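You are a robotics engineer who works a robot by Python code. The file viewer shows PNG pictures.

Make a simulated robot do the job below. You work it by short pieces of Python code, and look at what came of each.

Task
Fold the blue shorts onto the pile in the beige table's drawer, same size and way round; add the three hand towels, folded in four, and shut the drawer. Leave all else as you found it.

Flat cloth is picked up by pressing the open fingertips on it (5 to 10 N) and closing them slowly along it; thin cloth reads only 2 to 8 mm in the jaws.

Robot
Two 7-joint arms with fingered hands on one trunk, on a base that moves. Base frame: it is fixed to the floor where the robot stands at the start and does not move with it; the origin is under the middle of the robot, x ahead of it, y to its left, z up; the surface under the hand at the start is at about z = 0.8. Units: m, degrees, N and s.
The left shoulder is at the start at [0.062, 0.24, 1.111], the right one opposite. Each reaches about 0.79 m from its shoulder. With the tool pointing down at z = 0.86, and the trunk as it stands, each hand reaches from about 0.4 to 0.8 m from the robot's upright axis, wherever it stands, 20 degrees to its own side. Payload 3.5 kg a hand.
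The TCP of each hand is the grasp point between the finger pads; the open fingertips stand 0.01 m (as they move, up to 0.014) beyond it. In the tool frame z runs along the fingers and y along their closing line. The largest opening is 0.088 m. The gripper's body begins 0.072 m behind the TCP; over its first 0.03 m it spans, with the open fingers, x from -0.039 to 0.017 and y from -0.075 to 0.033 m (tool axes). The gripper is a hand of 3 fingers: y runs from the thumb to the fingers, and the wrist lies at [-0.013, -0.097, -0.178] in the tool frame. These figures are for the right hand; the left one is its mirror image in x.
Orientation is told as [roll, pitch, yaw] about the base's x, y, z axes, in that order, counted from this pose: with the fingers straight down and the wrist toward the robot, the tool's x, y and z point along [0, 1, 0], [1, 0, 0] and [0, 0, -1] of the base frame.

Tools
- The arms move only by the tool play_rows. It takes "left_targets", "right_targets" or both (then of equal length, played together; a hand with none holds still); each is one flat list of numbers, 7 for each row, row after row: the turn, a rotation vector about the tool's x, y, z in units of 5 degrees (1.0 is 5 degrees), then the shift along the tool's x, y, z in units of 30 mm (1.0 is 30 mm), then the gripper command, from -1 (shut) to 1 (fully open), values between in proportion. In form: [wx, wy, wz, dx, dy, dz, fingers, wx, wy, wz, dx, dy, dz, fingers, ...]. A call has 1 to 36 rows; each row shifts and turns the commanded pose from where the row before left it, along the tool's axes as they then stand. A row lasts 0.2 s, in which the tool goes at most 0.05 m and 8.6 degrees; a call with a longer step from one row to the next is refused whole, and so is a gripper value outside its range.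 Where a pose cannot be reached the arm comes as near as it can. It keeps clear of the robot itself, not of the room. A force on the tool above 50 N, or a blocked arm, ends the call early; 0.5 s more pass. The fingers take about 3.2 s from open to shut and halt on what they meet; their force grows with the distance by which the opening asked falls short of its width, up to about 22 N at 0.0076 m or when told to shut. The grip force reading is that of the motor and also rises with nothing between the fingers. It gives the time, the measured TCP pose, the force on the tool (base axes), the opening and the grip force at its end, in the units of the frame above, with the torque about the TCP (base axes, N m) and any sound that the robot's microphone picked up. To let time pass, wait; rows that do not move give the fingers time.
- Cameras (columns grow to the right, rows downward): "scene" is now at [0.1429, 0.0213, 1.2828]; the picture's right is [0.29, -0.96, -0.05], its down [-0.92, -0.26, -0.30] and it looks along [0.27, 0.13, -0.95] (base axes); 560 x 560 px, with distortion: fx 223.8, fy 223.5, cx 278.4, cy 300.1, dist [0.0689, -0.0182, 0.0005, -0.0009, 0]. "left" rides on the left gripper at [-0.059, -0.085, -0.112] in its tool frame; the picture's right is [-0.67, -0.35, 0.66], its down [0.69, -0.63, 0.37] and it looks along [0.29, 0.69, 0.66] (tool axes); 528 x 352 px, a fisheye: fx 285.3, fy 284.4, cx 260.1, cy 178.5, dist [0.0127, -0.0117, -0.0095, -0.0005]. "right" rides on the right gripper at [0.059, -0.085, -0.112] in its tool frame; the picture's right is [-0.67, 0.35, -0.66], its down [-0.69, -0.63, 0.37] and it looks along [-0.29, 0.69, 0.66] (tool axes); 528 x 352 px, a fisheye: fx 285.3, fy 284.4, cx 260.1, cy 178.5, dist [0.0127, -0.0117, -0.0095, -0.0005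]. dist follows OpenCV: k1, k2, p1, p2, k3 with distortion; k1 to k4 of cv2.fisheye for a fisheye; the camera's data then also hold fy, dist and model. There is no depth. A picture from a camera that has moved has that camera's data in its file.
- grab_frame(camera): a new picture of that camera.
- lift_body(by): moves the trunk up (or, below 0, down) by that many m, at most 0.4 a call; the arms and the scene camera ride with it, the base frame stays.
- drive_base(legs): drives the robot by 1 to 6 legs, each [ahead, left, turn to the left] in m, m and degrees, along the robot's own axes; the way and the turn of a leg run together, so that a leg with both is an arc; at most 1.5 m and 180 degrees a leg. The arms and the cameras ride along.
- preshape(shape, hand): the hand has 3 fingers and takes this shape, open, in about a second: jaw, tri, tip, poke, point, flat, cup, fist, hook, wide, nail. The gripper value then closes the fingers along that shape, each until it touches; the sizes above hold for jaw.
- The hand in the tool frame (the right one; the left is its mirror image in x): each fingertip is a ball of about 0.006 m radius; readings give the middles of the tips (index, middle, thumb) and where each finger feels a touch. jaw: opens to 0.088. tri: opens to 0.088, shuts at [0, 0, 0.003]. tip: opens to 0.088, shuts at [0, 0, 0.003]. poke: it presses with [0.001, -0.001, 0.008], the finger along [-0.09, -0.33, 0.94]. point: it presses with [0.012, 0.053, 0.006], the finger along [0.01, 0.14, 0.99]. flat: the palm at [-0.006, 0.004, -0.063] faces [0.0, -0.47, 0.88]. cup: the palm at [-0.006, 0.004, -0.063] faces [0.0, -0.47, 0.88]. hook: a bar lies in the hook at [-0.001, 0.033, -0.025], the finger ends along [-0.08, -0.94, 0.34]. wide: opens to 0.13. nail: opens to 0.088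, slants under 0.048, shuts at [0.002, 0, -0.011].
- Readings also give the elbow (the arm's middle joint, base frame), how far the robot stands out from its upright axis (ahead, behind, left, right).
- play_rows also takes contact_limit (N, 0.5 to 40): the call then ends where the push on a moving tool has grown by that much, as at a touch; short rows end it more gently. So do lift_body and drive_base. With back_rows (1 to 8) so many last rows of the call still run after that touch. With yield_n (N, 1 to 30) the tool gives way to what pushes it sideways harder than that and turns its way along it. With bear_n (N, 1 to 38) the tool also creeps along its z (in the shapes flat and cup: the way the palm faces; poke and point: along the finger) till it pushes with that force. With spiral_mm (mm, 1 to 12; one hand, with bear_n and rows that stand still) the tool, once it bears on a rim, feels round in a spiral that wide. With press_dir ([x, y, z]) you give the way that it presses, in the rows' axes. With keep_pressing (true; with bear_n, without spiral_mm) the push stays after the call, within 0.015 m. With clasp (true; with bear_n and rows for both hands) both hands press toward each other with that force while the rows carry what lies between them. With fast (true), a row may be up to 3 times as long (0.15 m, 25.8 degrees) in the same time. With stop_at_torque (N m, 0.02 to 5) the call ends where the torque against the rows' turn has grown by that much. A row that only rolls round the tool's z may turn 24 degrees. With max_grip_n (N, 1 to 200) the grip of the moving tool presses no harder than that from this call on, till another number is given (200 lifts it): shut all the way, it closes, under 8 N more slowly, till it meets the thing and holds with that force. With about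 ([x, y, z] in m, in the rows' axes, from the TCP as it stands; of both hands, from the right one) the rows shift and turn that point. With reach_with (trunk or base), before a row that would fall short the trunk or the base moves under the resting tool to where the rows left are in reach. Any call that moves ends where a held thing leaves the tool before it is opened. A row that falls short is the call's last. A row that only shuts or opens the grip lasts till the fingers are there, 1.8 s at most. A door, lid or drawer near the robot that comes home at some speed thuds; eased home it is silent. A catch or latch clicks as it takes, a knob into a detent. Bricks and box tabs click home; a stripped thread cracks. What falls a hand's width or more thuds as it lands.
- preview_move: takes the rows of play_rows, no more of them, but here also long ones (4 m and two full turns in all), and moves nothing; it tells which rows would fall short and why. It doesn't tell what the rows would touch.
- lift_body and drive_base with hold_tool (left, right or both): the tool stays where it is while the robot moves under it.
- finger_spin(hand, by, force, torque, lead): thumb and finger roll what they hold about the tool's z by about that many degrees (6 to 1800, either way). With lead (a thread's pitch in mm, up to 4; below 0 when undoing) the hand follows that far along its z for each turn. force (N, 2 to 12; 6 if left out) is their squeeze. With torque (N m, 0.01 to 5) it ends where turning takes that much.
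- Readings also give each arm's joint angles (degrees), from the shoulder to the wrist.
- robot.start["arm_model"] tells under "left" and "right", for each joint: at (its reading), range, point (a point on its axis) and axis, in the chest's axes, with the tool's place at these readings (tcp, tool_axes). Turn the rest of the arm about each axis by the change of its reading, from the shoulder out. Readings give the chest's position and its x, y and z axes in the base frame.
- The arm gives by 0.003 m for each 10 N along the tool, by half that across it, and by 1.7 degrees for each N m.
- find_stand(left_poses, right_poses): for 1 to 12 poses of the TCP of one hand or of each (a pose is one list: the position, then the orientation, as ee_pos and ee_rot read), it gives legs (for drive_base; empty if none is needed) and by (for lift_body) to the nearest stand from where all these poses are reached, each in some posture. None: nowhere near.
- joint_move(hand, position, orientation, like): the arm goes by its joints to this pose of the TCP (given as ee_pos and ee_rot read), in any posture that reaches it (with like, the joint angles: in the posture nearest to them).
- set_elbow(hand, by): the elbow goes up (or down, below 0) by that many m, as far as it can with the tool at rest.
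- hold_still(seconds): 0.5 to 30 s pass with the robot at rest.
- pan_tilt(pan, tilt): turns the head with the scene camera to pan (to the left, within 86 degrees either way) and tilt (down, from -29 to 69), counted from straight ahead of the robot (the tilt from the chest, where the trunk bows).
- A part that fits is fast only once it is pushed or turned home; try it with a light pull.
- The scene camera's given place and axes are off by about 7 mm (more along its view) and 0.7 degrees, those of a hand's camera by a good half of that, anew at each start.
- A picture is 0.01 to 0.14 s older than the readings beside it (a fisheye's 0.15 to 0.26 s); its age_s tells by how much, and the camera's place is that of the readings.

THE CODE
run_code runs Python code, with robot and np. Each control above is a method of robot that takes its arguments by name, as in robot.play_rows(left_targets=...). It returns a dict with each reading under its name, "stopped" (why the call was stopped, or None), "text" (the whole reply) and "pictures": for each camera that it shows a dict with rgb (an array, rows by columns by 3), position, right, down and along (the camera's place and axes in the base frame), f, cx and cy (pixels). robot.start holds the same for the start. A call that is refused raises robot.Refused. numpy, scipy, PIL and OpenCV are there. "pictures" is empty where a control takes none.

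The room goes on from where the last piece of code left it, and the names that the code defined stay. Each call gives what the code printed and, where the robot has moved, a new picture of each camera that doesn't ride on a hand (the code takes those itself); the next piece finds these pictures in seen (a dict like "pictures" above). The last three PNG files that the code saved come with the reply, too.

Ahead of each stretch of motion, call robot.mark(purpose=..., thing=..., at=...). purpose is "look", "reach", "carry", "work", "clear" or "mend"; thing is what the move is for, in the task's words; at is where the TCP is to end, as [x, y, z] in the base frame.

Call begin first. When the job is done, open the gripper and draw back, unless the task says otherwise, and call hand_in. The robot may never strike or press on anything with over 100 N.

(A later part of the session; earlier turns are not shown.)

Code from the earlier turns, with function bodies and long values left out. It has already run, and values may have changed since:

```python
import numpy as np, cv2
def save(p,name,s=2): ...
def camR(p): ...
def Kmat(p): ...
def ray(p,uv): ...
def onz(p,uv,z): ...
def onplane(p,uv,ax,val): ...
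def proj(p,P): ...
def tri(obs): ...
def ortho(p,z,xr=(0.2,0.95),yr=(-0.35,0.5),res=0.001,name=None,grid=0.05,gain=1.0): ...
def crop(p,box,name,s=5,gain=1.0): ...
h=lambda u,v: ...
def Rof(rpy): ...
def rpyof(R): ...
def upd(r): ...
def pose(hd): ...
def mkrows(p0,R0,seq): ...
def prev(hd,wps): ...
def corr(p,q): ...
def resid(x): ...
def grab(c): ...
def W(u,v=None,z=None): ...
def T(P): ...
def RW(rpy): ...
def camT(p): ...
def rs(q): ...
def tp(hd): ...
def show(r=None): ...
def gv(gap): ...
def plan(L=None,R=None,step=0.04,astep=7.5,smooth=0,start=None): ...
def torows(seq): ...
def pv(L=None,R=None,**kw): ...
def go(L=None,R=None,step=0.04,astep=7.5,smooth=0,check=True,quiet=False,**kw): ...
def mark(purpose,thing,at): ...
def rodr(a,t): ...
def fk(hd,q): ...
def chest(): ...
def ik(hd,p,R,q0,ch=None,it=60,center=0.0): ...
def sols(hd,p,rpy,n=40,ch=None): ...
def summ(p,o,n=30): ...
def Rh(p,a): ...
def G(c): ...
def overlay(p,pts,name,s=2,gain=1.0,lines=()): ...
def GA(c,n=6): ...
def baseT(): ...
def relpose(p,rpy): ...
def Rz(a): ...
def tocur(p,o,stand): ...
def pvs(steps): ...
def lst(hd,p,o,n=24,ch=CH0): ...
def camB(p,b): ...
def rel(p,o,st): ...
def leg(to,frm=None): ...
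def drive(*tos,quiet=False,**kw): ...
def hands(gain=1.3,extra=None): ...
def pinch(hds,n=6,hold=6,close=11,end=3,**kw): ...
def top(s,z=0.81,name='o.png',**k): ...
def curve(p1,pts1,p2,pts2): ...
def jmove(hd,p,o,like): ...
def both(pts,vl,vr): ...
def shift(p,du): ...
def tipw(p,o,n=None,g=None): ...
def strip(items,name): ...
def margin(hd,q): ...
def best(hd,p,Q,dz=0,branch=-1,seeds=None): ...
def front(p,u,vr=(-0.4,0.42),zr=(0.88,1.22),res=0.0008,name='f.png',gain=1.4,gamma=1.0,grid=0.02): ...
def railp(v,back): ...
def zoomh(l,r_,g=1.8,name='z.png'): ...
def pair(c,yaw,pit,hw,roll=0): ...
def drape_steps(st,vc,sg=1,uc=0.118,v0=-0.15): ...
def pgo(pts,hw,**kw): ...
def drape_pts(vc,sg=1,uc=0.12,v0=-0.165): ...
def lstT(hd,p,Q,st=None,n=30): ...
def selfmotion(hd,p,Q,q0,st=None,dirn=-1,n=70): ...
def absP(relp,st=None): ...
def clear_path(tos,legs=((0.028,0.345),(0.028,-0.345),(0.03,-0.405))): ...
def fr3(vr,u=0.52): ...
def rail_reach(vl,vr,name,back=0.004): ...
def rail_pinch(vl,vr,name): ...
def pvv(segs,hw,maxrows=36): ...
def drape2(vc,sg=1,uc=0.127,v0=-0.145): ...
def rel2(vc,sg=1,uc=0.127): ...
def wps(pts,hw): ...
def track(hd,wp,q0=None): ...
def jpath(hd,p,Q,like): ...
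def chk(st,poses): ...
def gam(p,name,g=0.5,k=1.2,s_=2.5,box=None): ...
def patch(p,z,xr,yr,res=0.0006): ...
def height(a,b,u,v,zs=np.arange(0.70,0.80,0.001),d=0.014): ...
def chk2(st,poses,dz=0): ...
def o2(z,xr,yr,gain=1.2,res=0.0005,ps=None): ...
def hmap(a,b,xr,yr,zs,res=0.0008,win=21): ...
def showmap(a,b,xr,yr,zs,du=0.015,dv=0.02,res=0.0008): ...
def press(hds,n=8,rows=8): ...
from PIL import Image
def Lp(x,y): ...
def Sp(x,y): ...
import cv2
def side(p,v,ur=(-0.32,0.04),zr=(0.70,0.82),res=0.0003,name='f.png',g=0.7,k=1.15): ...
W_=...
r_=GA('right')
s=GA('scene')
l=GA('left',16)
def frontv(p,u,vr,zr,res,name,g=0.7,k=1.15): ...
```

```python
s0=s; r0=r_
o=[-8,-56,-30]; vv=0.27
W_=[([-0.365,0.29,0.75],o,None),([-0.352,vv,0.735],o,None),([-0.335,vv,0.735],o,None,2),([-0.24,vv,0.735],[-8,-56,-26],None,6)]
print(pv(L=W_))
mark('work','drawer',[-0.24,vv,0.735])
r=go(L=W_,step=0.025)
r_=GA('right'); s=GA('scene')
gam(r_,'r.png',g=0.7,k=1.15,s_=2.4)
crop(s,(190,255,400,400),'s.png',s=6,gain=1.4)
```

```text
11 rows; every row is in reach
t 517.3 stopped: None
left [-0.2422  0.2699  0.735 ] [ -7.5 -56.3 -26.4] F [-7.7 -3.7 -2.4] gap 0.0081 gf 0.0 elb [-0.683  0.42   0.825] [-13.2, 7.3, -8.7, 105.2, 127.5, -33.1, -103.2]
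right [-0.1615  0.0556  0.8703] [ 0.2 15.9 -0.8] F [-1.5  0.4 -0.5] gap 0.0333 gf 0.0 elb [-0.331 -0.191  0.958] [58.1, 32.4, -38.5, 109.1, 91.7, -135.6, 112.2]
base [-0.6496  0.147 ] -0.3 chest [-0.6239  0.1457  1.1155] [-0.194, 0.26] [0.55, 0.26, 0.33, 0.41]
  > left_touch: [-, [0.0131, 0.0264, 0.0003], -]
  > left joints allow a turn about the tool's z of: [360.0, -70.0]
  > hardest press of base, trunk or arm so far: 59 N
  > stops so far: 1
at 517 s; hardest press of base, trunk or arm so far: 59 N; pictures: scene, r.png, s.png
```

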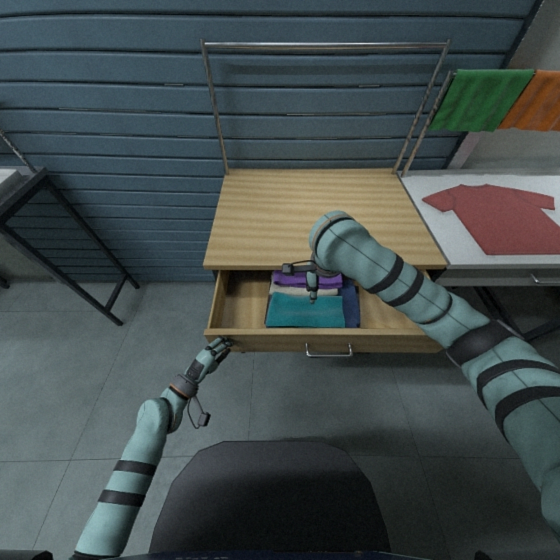

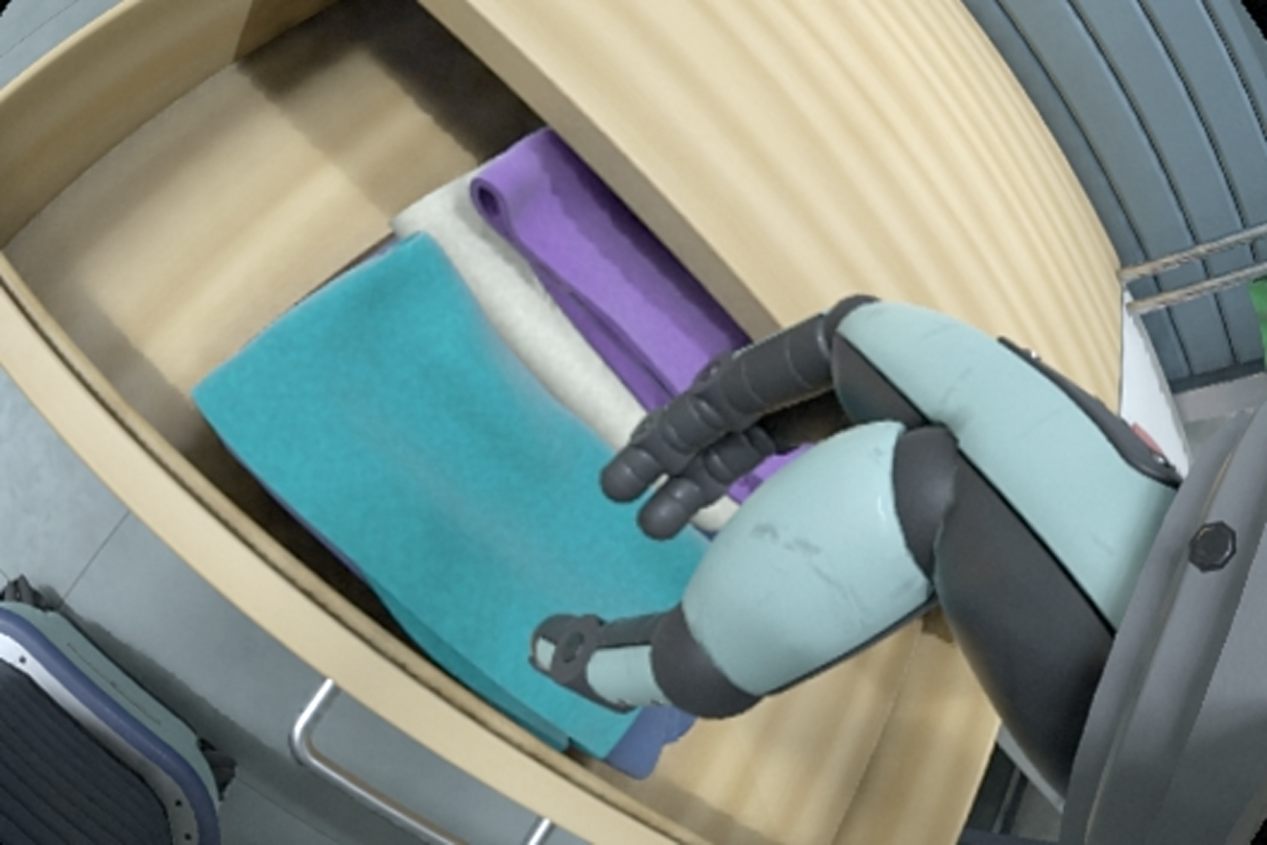

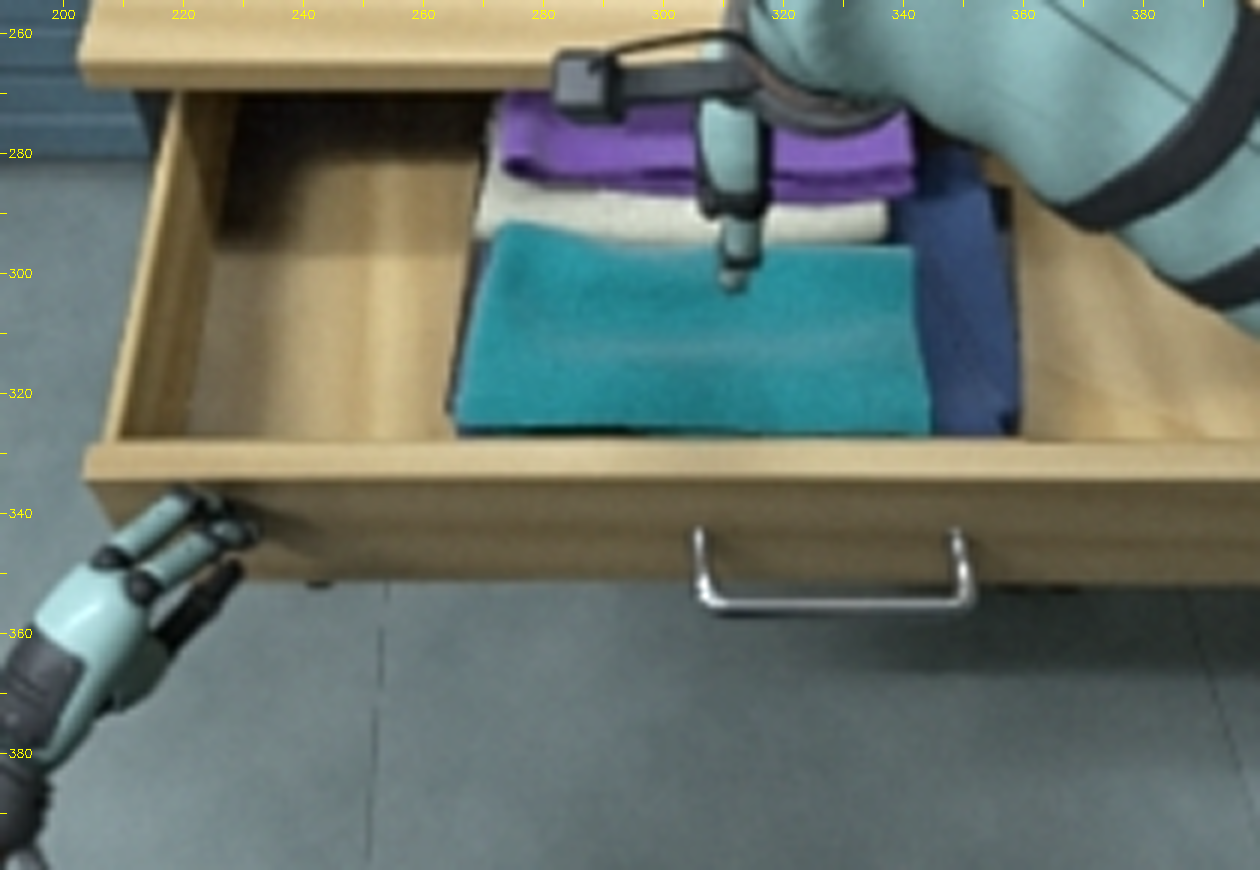

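```python
def orth(p,z,ur,vr,res=0.0005):
    us=np.arange(ur[1],ur[0],-res); vs=np.arange(vr[1],vr[0],-res)
    V,U=np.meshgrid(vs,us)
    P=np.stack([U,V,np.full_like(U,z)],-1).reshape(-1,3)
    uv=proj(p,P).reshape(U.shape+(2,)).astype(np.float32)
    im=cv2.remap(p['rgb'].astype(np.float32),uv[...,0],uv[...,1],cv2.INTER_CUBIC)
    im=np.clip(255*1.15*np.clip(im/255,0,1)**0.7,0,255).astype(np.uint8).copy()
    for u in np.arange(0,us.size,40): cv2.line(im,(0,int(u)),(15,int(u)),(255,255,0),1); cv2.line(im,(im.shape[1]-15,int(u)),(im.shape[1],int(u)),(255,255,0),1)
    return im
d=0.100
A=orth(r0,0.762,(-0.35,0.0),(-0.09,0.21)); B=orth(r_,0.762,(-0.35+d,d),(-0.09,0.21))
Image.fromarray(np.hstack([A,B])).save('f.png')
```

```text
at 517 s; hardest press of base, trunk or arm so far: 59 N; pictures: f.png
```

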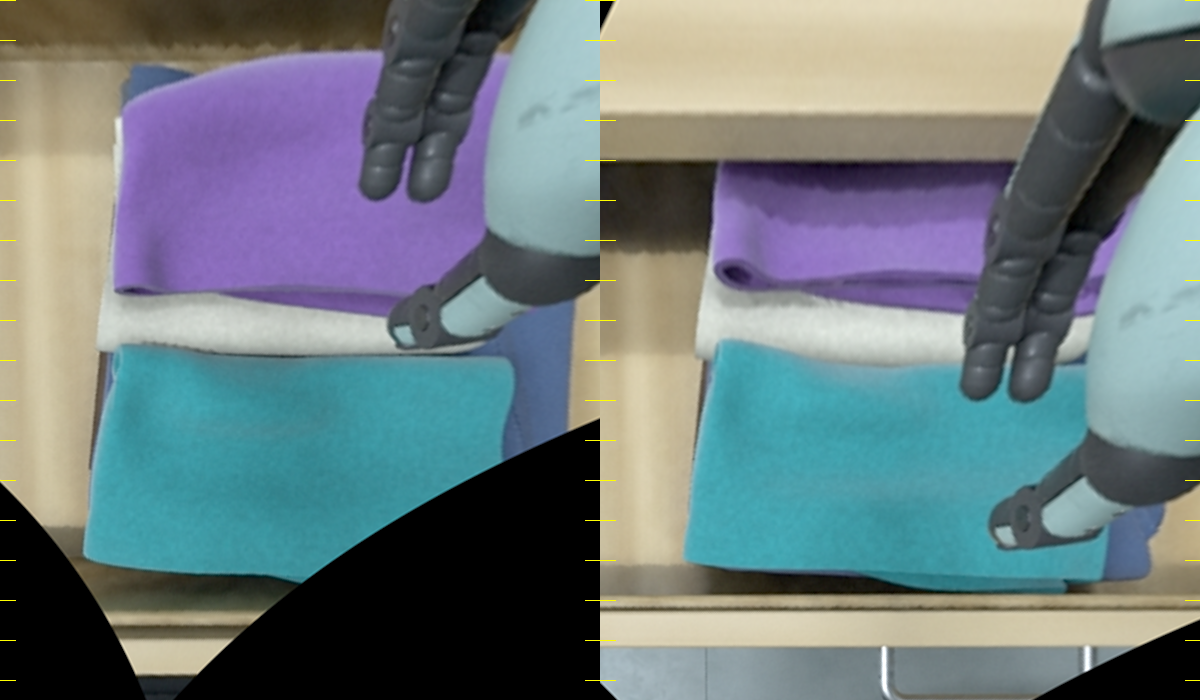

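```python
W_=[([-0.125,vv,0.735],[-8,-56,-21],None)]
mark('work','drawer',[-0.125,vv,0.735])
r=go(L=W_,step=0.022)
r1=r_
r_=GA('right'); s=GA('scene'); l=GA('left')
gam(r_,'r.png',g=0.7,k=1.15,s_=2.4)
gam(l,'l.png',g=0.7,k=1.15,s_=2.4)
crop(s,(190,245,400,360),'s.png',s=6,gain=1.4)
```

```text
t 519.1 stopped: None
left [-0.1245  0.2696  0.7345] [ -8.2 -55.9 -21.1] F [-5.6 -3.4 -2.6] gap 0.0089 gf 0.1 elb [-0.577  0.413  0.809] [6.2, 5.8, -5.9, 89.7, 124.1, -25.0, -102.2]
right [-0.1615  0.0558  0.8702] [ 0.2 15.9 -0.8] F [-2.5  0.9  1.1] gap 0.0333 gf 0.0 elb [-0.331 -0.191  0.958] [58.0, 32.4, -38.5, 109.2, 91.5, -135.6, 112.2]
base [-0.6497  0.147 ] -0.3 chest [-0.6236  0.1459  1.116 ] [-0.194, 0.26] [0.55, 0.26, 0.32, 0.41]
  > left_touch: [-, [0.0132, 0.0269, 0.0007], -]
  > left joints allow a turn about the tool's z of: [360.0, -60.0]
  > hardest press of base, trunk or arm so far: 59 N
  > stops so far: 1
at 520 s; hardest press of base, trunk or arm so far: 59 N; pictures: scene, r.png, l.png, s.png
```

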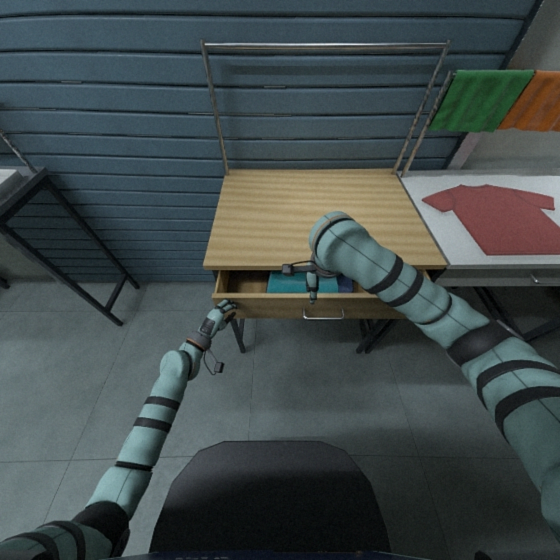

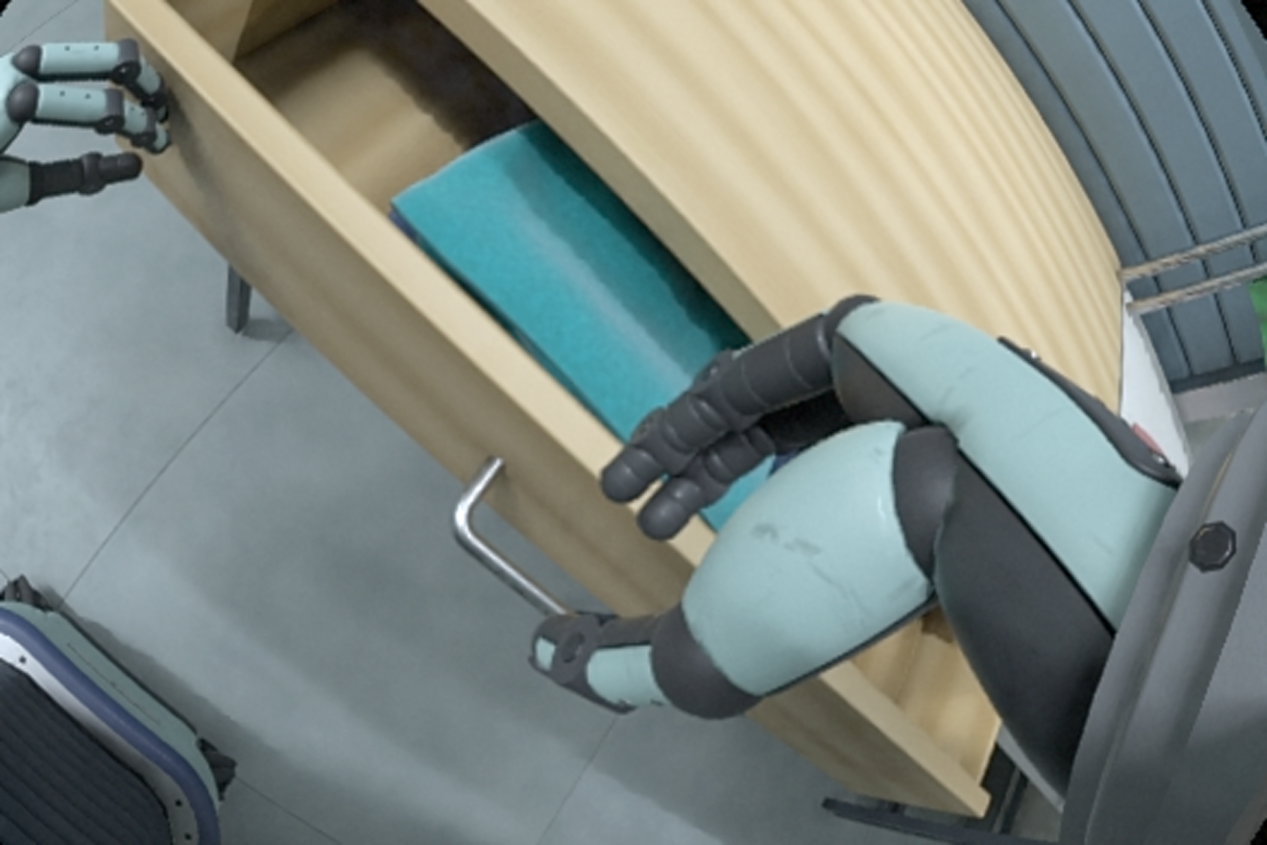

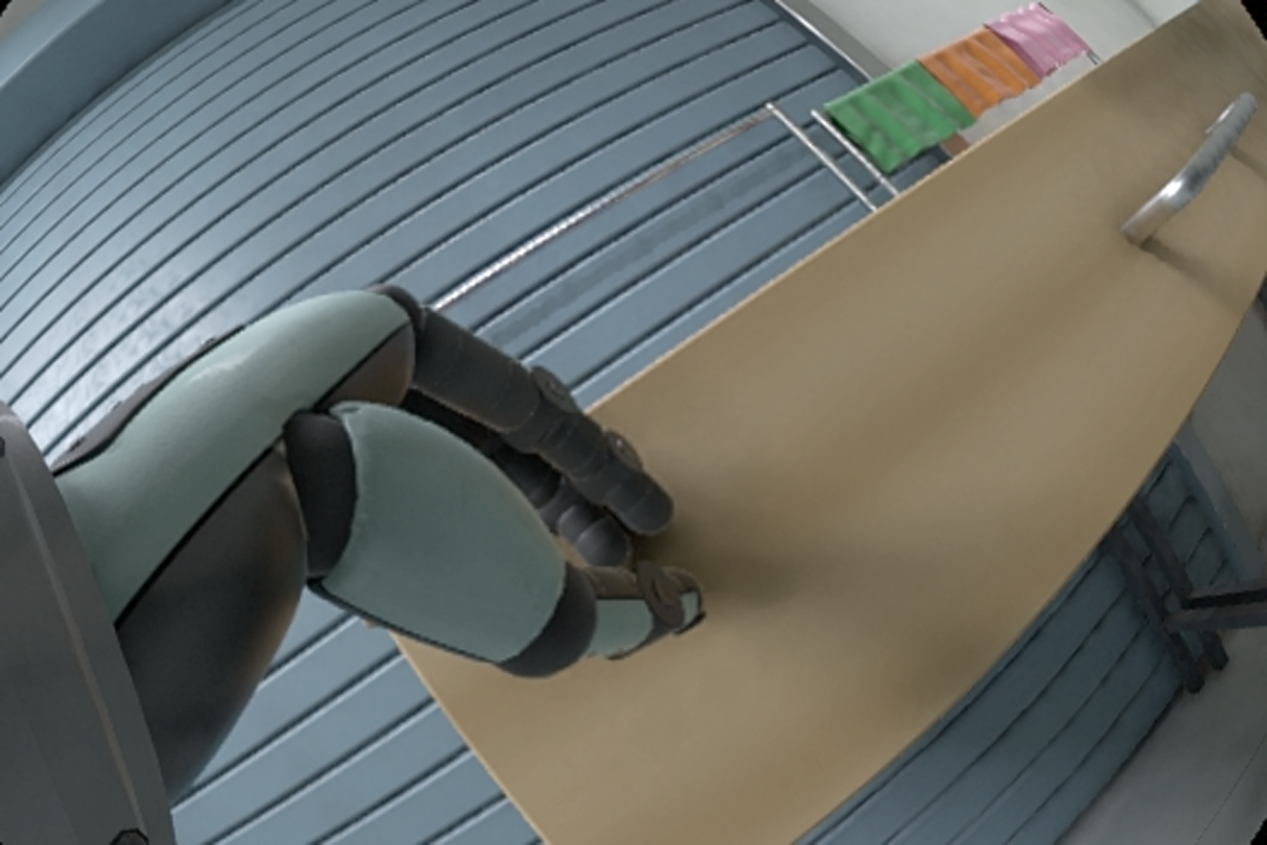

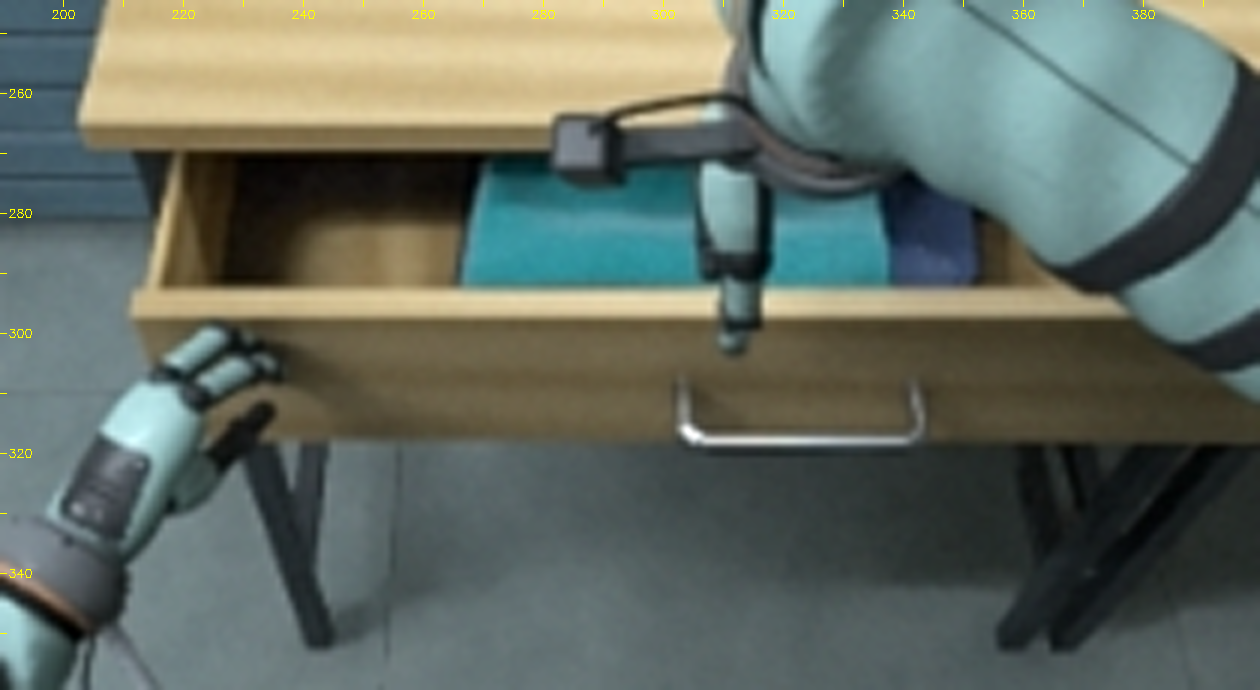

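```python
def S2(x,y): return (190+x/6,245+y/6)
def R2(x,y): return (x/2.4,y/2.4)
print('tcp',tp('left')[0])
print('mid DIP',tri([(s,S2(238,342)),(r_,R2(128,72))]))
print('mid PIP',tri([(s,S2(160,375)),(r_,R2(28,60))]))
print('idx DIP',tri([(s,S2(258,358)),(r_,R2(115,120))]))
print('idx PIP',tri([(s,S2(195,398)),(r_,R2(22,102))]))
print('handle root L',tri([(s,S2(683,382)),(r_,R2(495,462)),(l,R2(1133,235))]))
print('handle corner L',tri([(s,S2(688,438)),(r_,R2(462,525))]))
for zf in (0.715,0.705):
    W_=[([-0.015,vv,zf+0.003],[-5,-58,-15],None),([0.018,vv,zf],[-5,-58,-15],None)]
    print(pv(L=W_,step=0.022))
```

```text
tcp [-0.1245  0.2696  0.7345]
mid DIP (array([-0.1227,  0.2766,  0.7808]), [0.0023, 0.0023])
mid PIP (array([-0.1531,  0.3042,  0.7961]), [0.0007, 0.0007])
idx DIP (array([-0.1356,  0.264 ,  0.7806]), [0.0014, 0.0014])
idx PIP (array([-0.1644,  0.2874,  0.7955]), [0.0012, 0.0012])
handle root L (array([-0.1041,  0.0565,  0.7125]), [0.0008, 0.0015, 0.0023])
handle corner L (array([-0.1369,  0.0543,  0.7135]), [0.0025, 0.0025])
8 rows; every row is in reach
8 rows; every row is in reach
at 520 s; hardest press of base, trunk or arm so far: 59 N; pictures: scene
```

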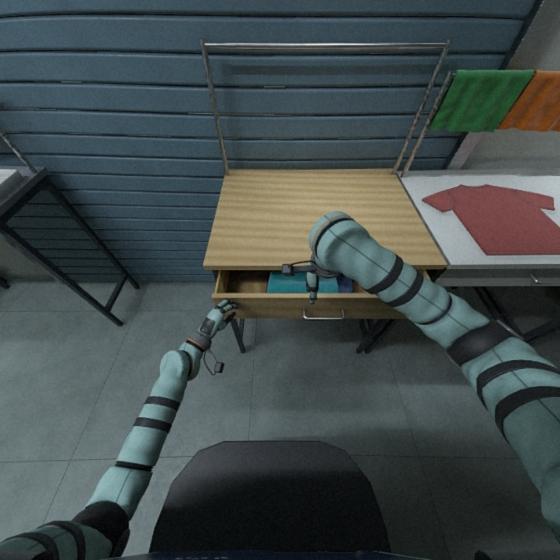

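```python
oe=[-5,-58,-15]
W_=[([-0.035,vv,0.713],oe,None,4),([-0.010,vv,0.711],oe,None,2),([0.004,vv,0.710],oe,None,2),([0.012,vv,0.710],oe,None,2),([0.017,vv,0.710],oe,None,3)]
print(pv(L=W_,step=0.03))
mark('work','drawer',[0.017,vv,0.710])
r=go(L=W_,step=0.03)
print(r['text'][-700:])
r_=GA('right'); s=GA('scene'); l=GA('left')
gam(r_,'r.png',g=0.7,k=1.15,s_=2.4)
gam(l,'l.png',g=0.7,k=1.15,s_=2.4)
crop(s,(190,235,460,330),'s.png',s=5,gain=1.6)
```

```text
13 rows; every row is in reach
t 522.4 stopped: None
left [0.0147 0.2715 0.7112] [ -4.7 -58.3 -15.1] F [-12.7  -2.6   0.6] gap 0.0089 gf 0.1 elb [-0.433  0.363  0.845] [34.7, -1.4, 10.7, 48.1, 149.3, -34.3, -135.9]
right [-0.1625  0.0557  0.8709] [ 0.2 15.8 -0.8] F [-2.3 -0.6  0.7] gap 0.0333 gf 0.2 elb [-0.331 -0.192  0.958] [58.1, 32.4, -38.6, 109.2, 91.6, -135.6, 112.3]
base [-0.6497  0.147 ] -0.3 chest [-0.6249  0.1456  1.1158] [-0.194, 0.26] [0.68, 0.26, 0.3, 0.41]
  > left_touch: [-, [0.0099, 0.0249, 0.0007], -]
  > left joints allow a turn about the tool's z of: [360.0, -20.0]
  > heard: thud
  > hardest press of base, trunk or arm so far: 59 N
  > stops so far: 1
0.13]
right_finger_gap: 0.0333
right_grip_force: 0.2
right_shape: jaw
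right_fingertips: [[0.005, 0.0229, 0.0027], [-0.0089, 0.0221, 0.0032], [0.0006, -0.0225, 0.0021]]
right_joint angles: [58.1, 32.4, -38.6, 109.2, 91.6, -135.6, 112.3]
right_elbow: [-0.05, -0.05, 0.958]
left joints allow a turn about the tool's z of: [360.0, -20.0]
trunk travel left (down, up): [-0.194, 0.26]
robot x, y, heading: [-0.3452, 0.3098, -4.2]
stands out: [0.68, 0.26, 0.3, 0.41]
chest position: [-0.3205, 0.3068, 1.1158]
chest axes: [[0.9815, -0.0681, -0.1792], [0.0693, 0.9976, 0.0004], [0.1787, -0.0128, 0.9838]]
head pan, tilt: [0.0, 45.0]
heard: thud
hardest press of base, trunk or arm so far: 59 N
stops so far: 1
at 522 s; hardest press of base, trunk or arm so far: 59 N; pictures: scene, r.png, l.png, s.png
```

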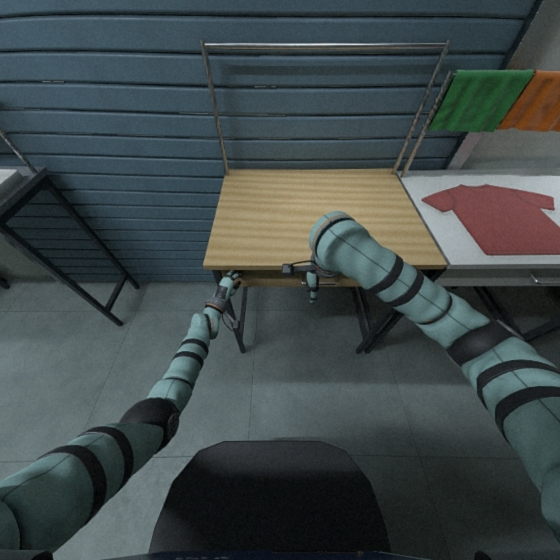

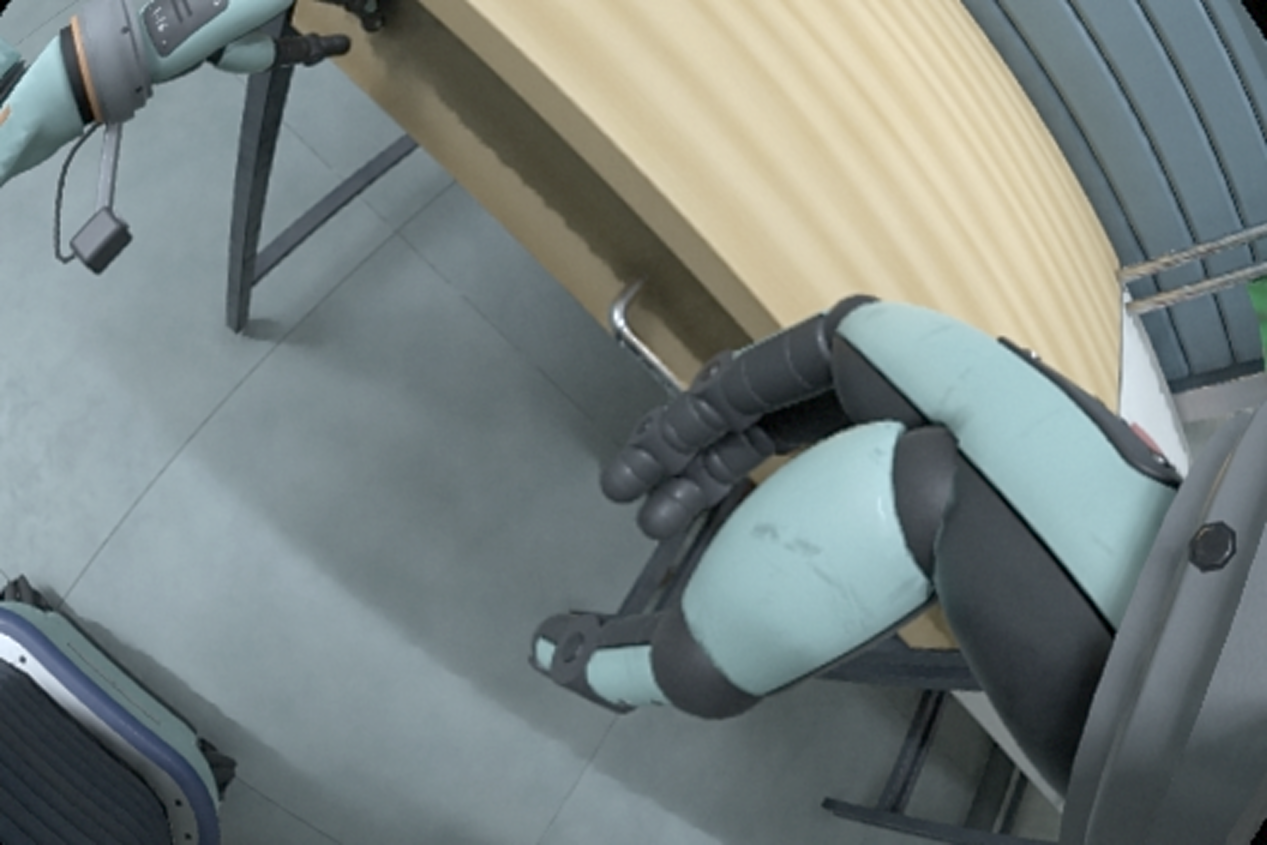

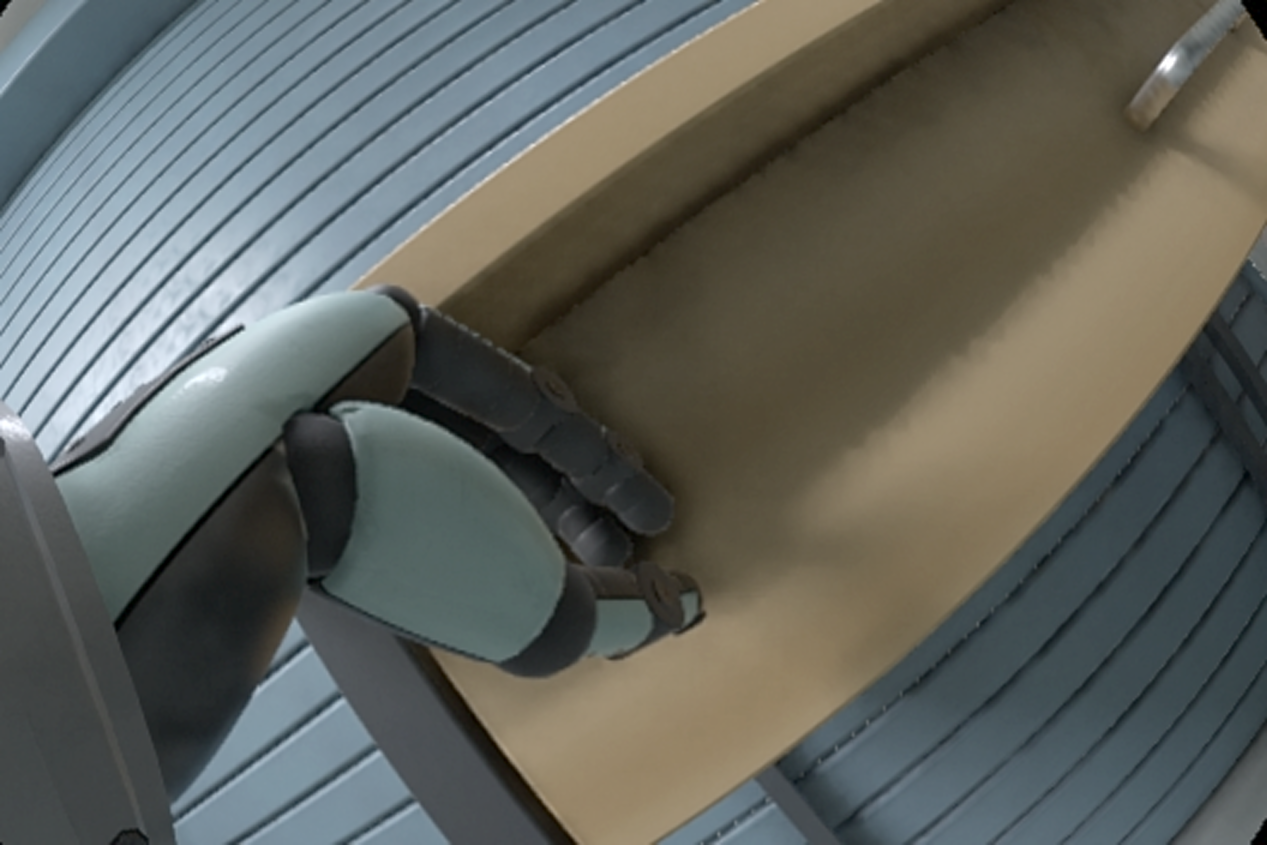

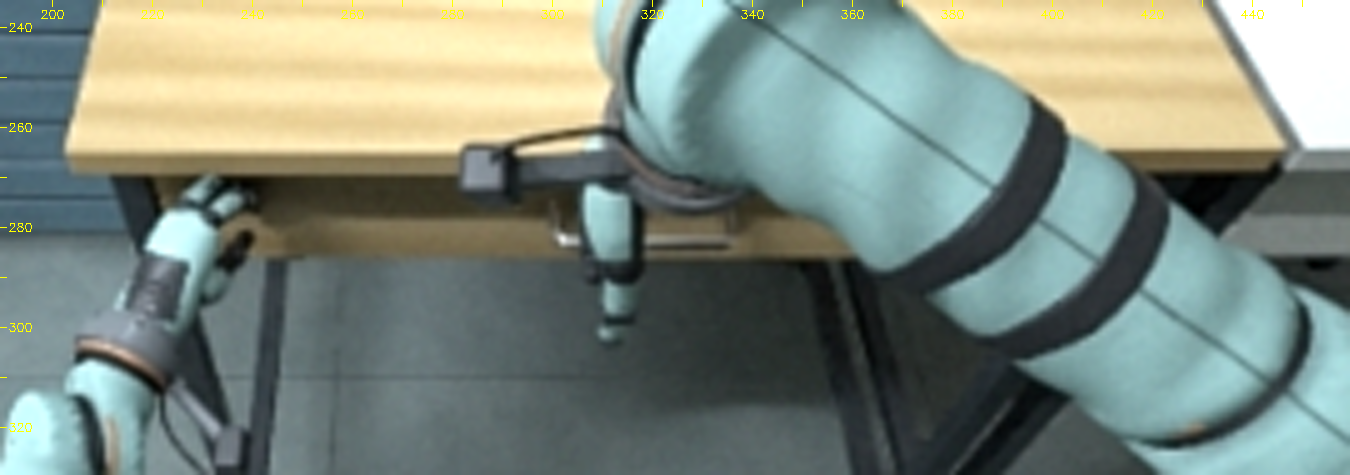

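```python
WL=[([-0.05,0.28,0.713],oe,None,3),([-0.13,0.32,0.77],[-2,-46,-12],gv(0.05),4),([-0.18,0.35,0.85],[0,-30,-8],1.0,5)]
WR=[([-0.17,0.035,0.872],[0,13,0],gv(0.05),3),([-0.19,-0.01,0.876],[0,6,0],gv(0.075),4),([-0.21,-0.06,0.88],[0,0,0],1.0,5)]
print(pv(L=WL,R=WR))
mark('clear','drawer',[-0.18,0.35,0.85])
r=go(L=WL,R=WR,smooth=1)
r_=GA('right'); s=GA('scene'); l=GA('left')
overlay(s,[],'s.png',s=2,gain=1.4,lines=[])
gam(l,'l.png',g=0.7,k=1.15,s_=2.4)
gam(r_,'r.png',g=0.7,k=1.15,s_=2.4)
```

```text
12 rows; every row is in reach
t 525.2 stopped: None
left [-0.1756  0.3503  0.8501] [ -0.1 -29.5  -7.8] F [ 0.2 -2.1 -1. ] gap 0.0825 gf 0.0 elb [-0.528  0.602  0.905] [14.1, 49.6, -26.4, 134.9, 156.8, 69.6, -144.6]
right [-0.2089 -0.0591  0.8799] [-0.3  0.1  0.2] F [-2.  -1.8  0.5] gap 0.0869 gf 0.0 elb [-0.435 -0.299  0.94 ] [34.8, 50.3, -24.2, 136.2, 74.9, -122.7, 98.0]
base [-0.6497  0.147 ] -0.3 chest [-0.6232  0.1461  1.1154] [-0.194, 0.26] [0.53, 0.26, 0.53, 0.52]
  > left joints allow a turn about the tool's z of: [350.0, -100.0]
  > right joints allow a turn about the tool's z of: [20.0, -310.0]
  > hardest press of base, trunk or arm so far: 59 N
  > stops so far: 1
at 525 s; hardest press of base, trunk or arm so far: 59 N; pictures: scene, s.png, l.png, r.png
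```

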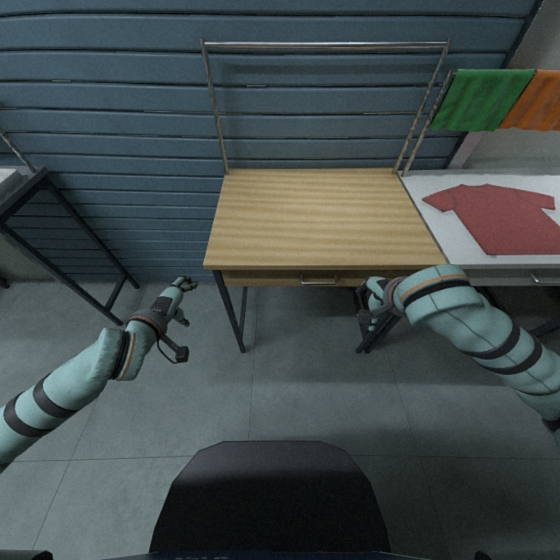

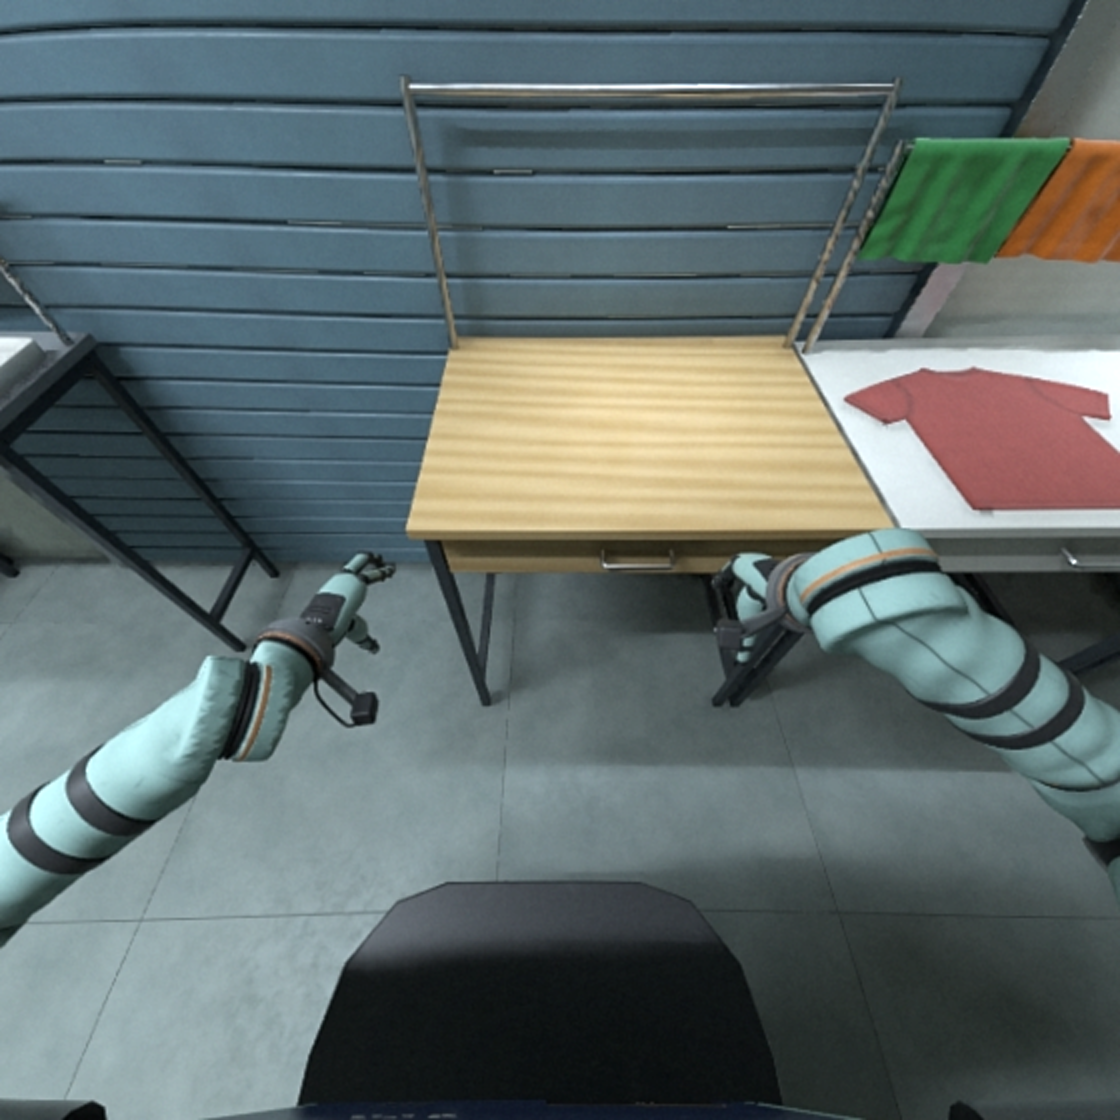

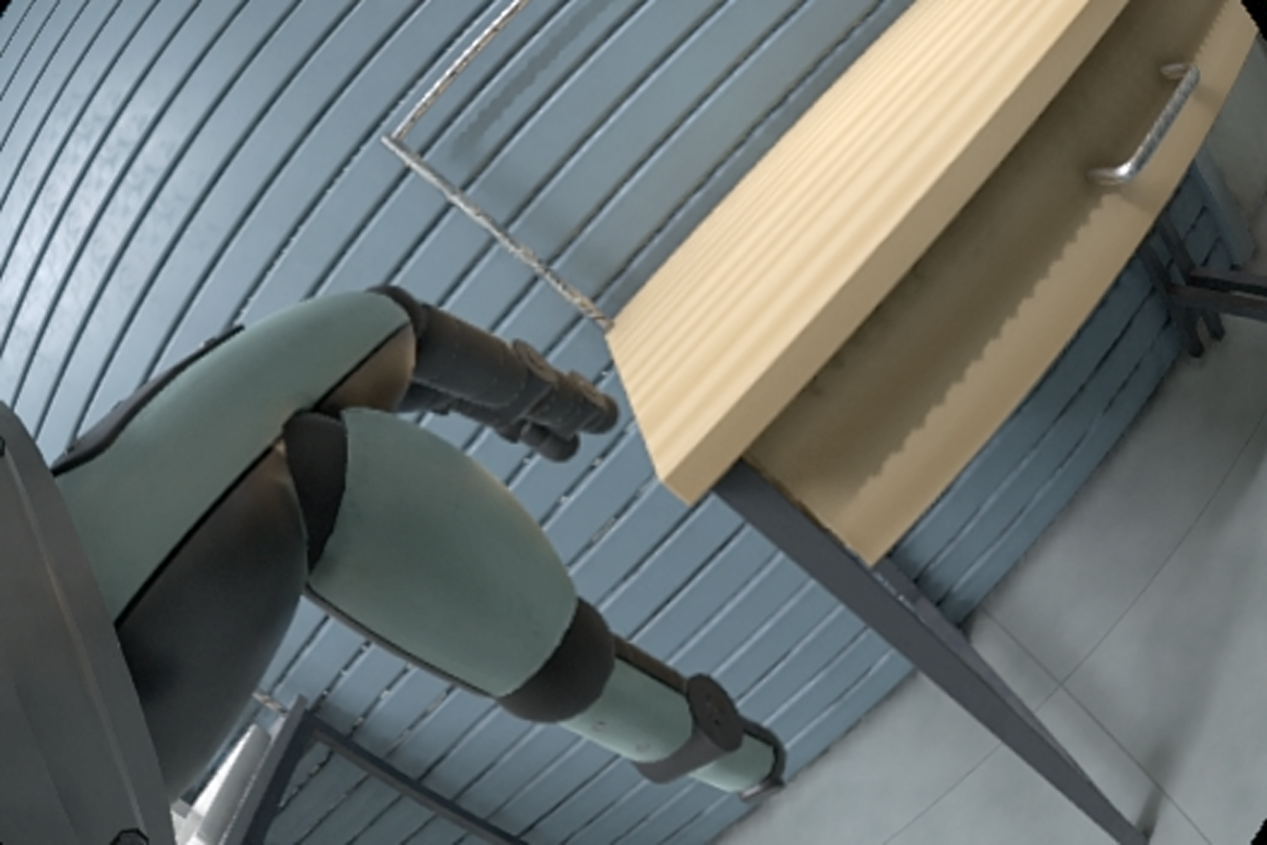

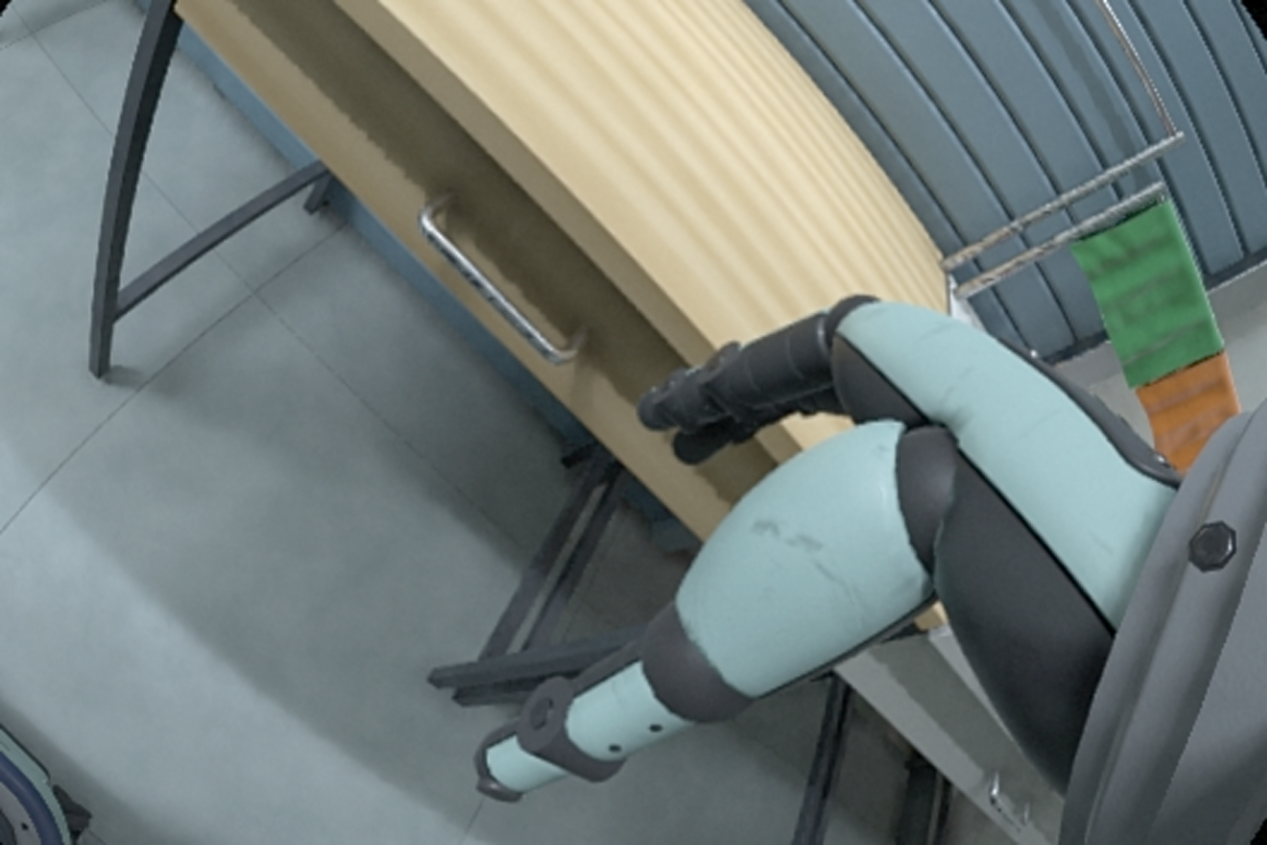

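```python
print('root L',tri([(r_,R2(445,202)),(l,R2(1090,176)),(s,(603/2,549/2))]))
print('root R',tri([(r_,R2(580,336)),(l,R2(1165,71)),(s,(672/2,549/2))]))
print('bar L',tri([(r_,R2(425,220)),(l,R2(1128,174)),(s,(606/2,565/2))]))
print('bar R',tri([(r_,R2(558,357)),(l,R2(1193,72)),(s,(669/2,566/2))]))
def ov(p,name,box,sc):
    im=np.clip(255*1.15*(np.clip(p['rgb']/255,0,1))**0.7,0,255).astype(np.uint8)
    im=np.array(Image.fromarray(im).crop(box).resize(((box[2]-box[0])*sc,(box[3]-box[1])*sc),Image.LANCZOS))
    for P,c in [([[-0.004,v,0.716] for v in np.linspace(-0.05,0.05,6)],(255,0,0)),([[0.0,v,0.80] for v in np.linspace(-0.1,0.1,11)],(0,0,255))]:
        for x,y in proj(p,np.array(P)):
            cv2.circle(im,(int((x+0.5-box[0])*sc),int((y+0.5-box[1])*sc)),2,c,-1)
    Image.fromarray(im).save(name)
ov(r_,'r.png',(150,20,320,190),5); ov(s,'s.png',(270,250,370,300),9)
```

```text
root L (array([0.031 , 0.0571, 0.7155]), [0.0036, 0.0007, 0.0033])
root R (array([ 0.0287, -0.0619,  0.7179]), [0.002, 0.002, 0.0036])
bar L (array([-0.0008,  0.0543,  0.7156]), [0.0019, 0.0019, 0.0006])
bar R (array([-0.0036, -0.0552,  0.7173]), [0.003, 0.0015, 0.0032])
at 525 s; hardest press of base, trunk or arm so far: 59 N; pictures: r.png, s.png
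```

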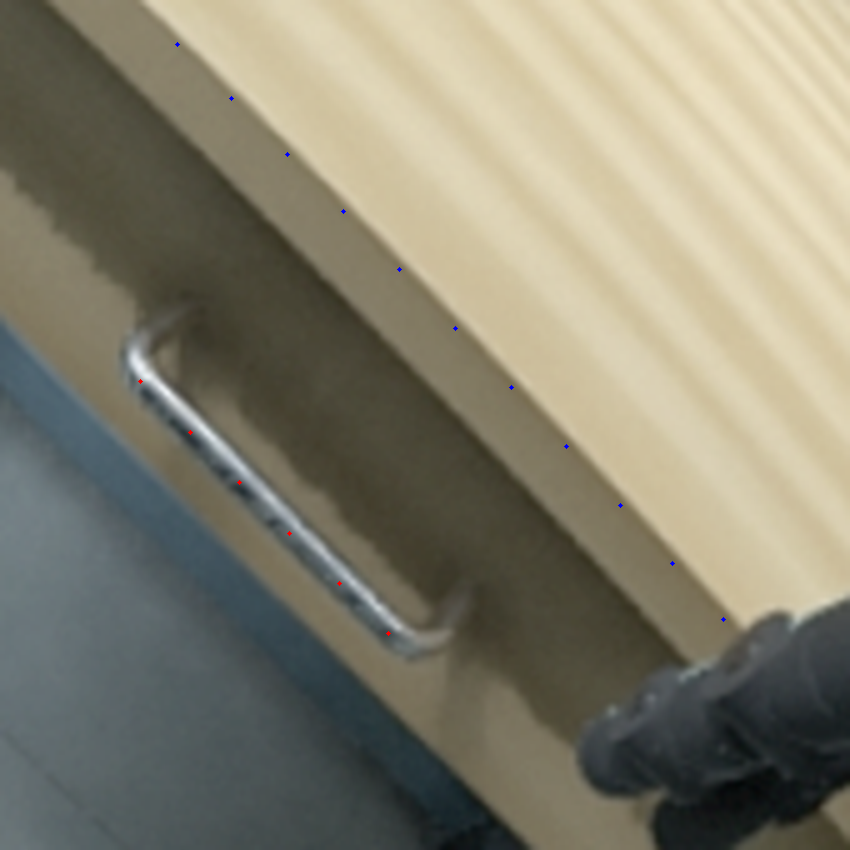

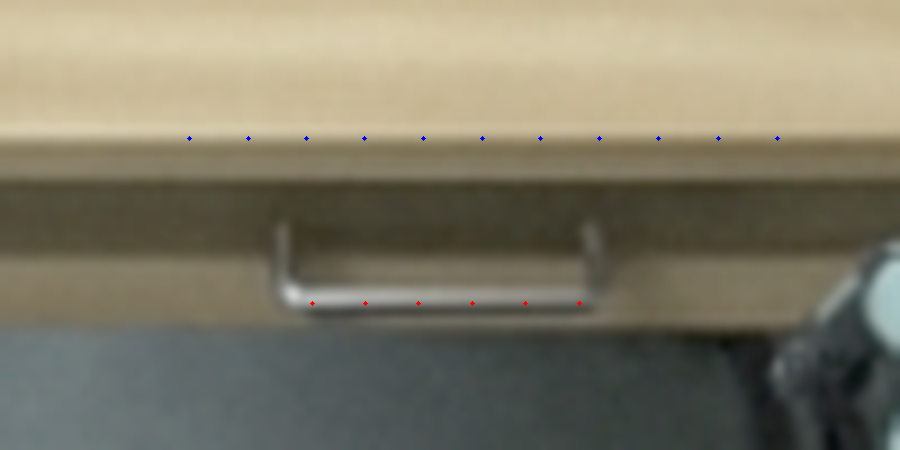

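Request:
hand_in()

```text
Handed in.
```

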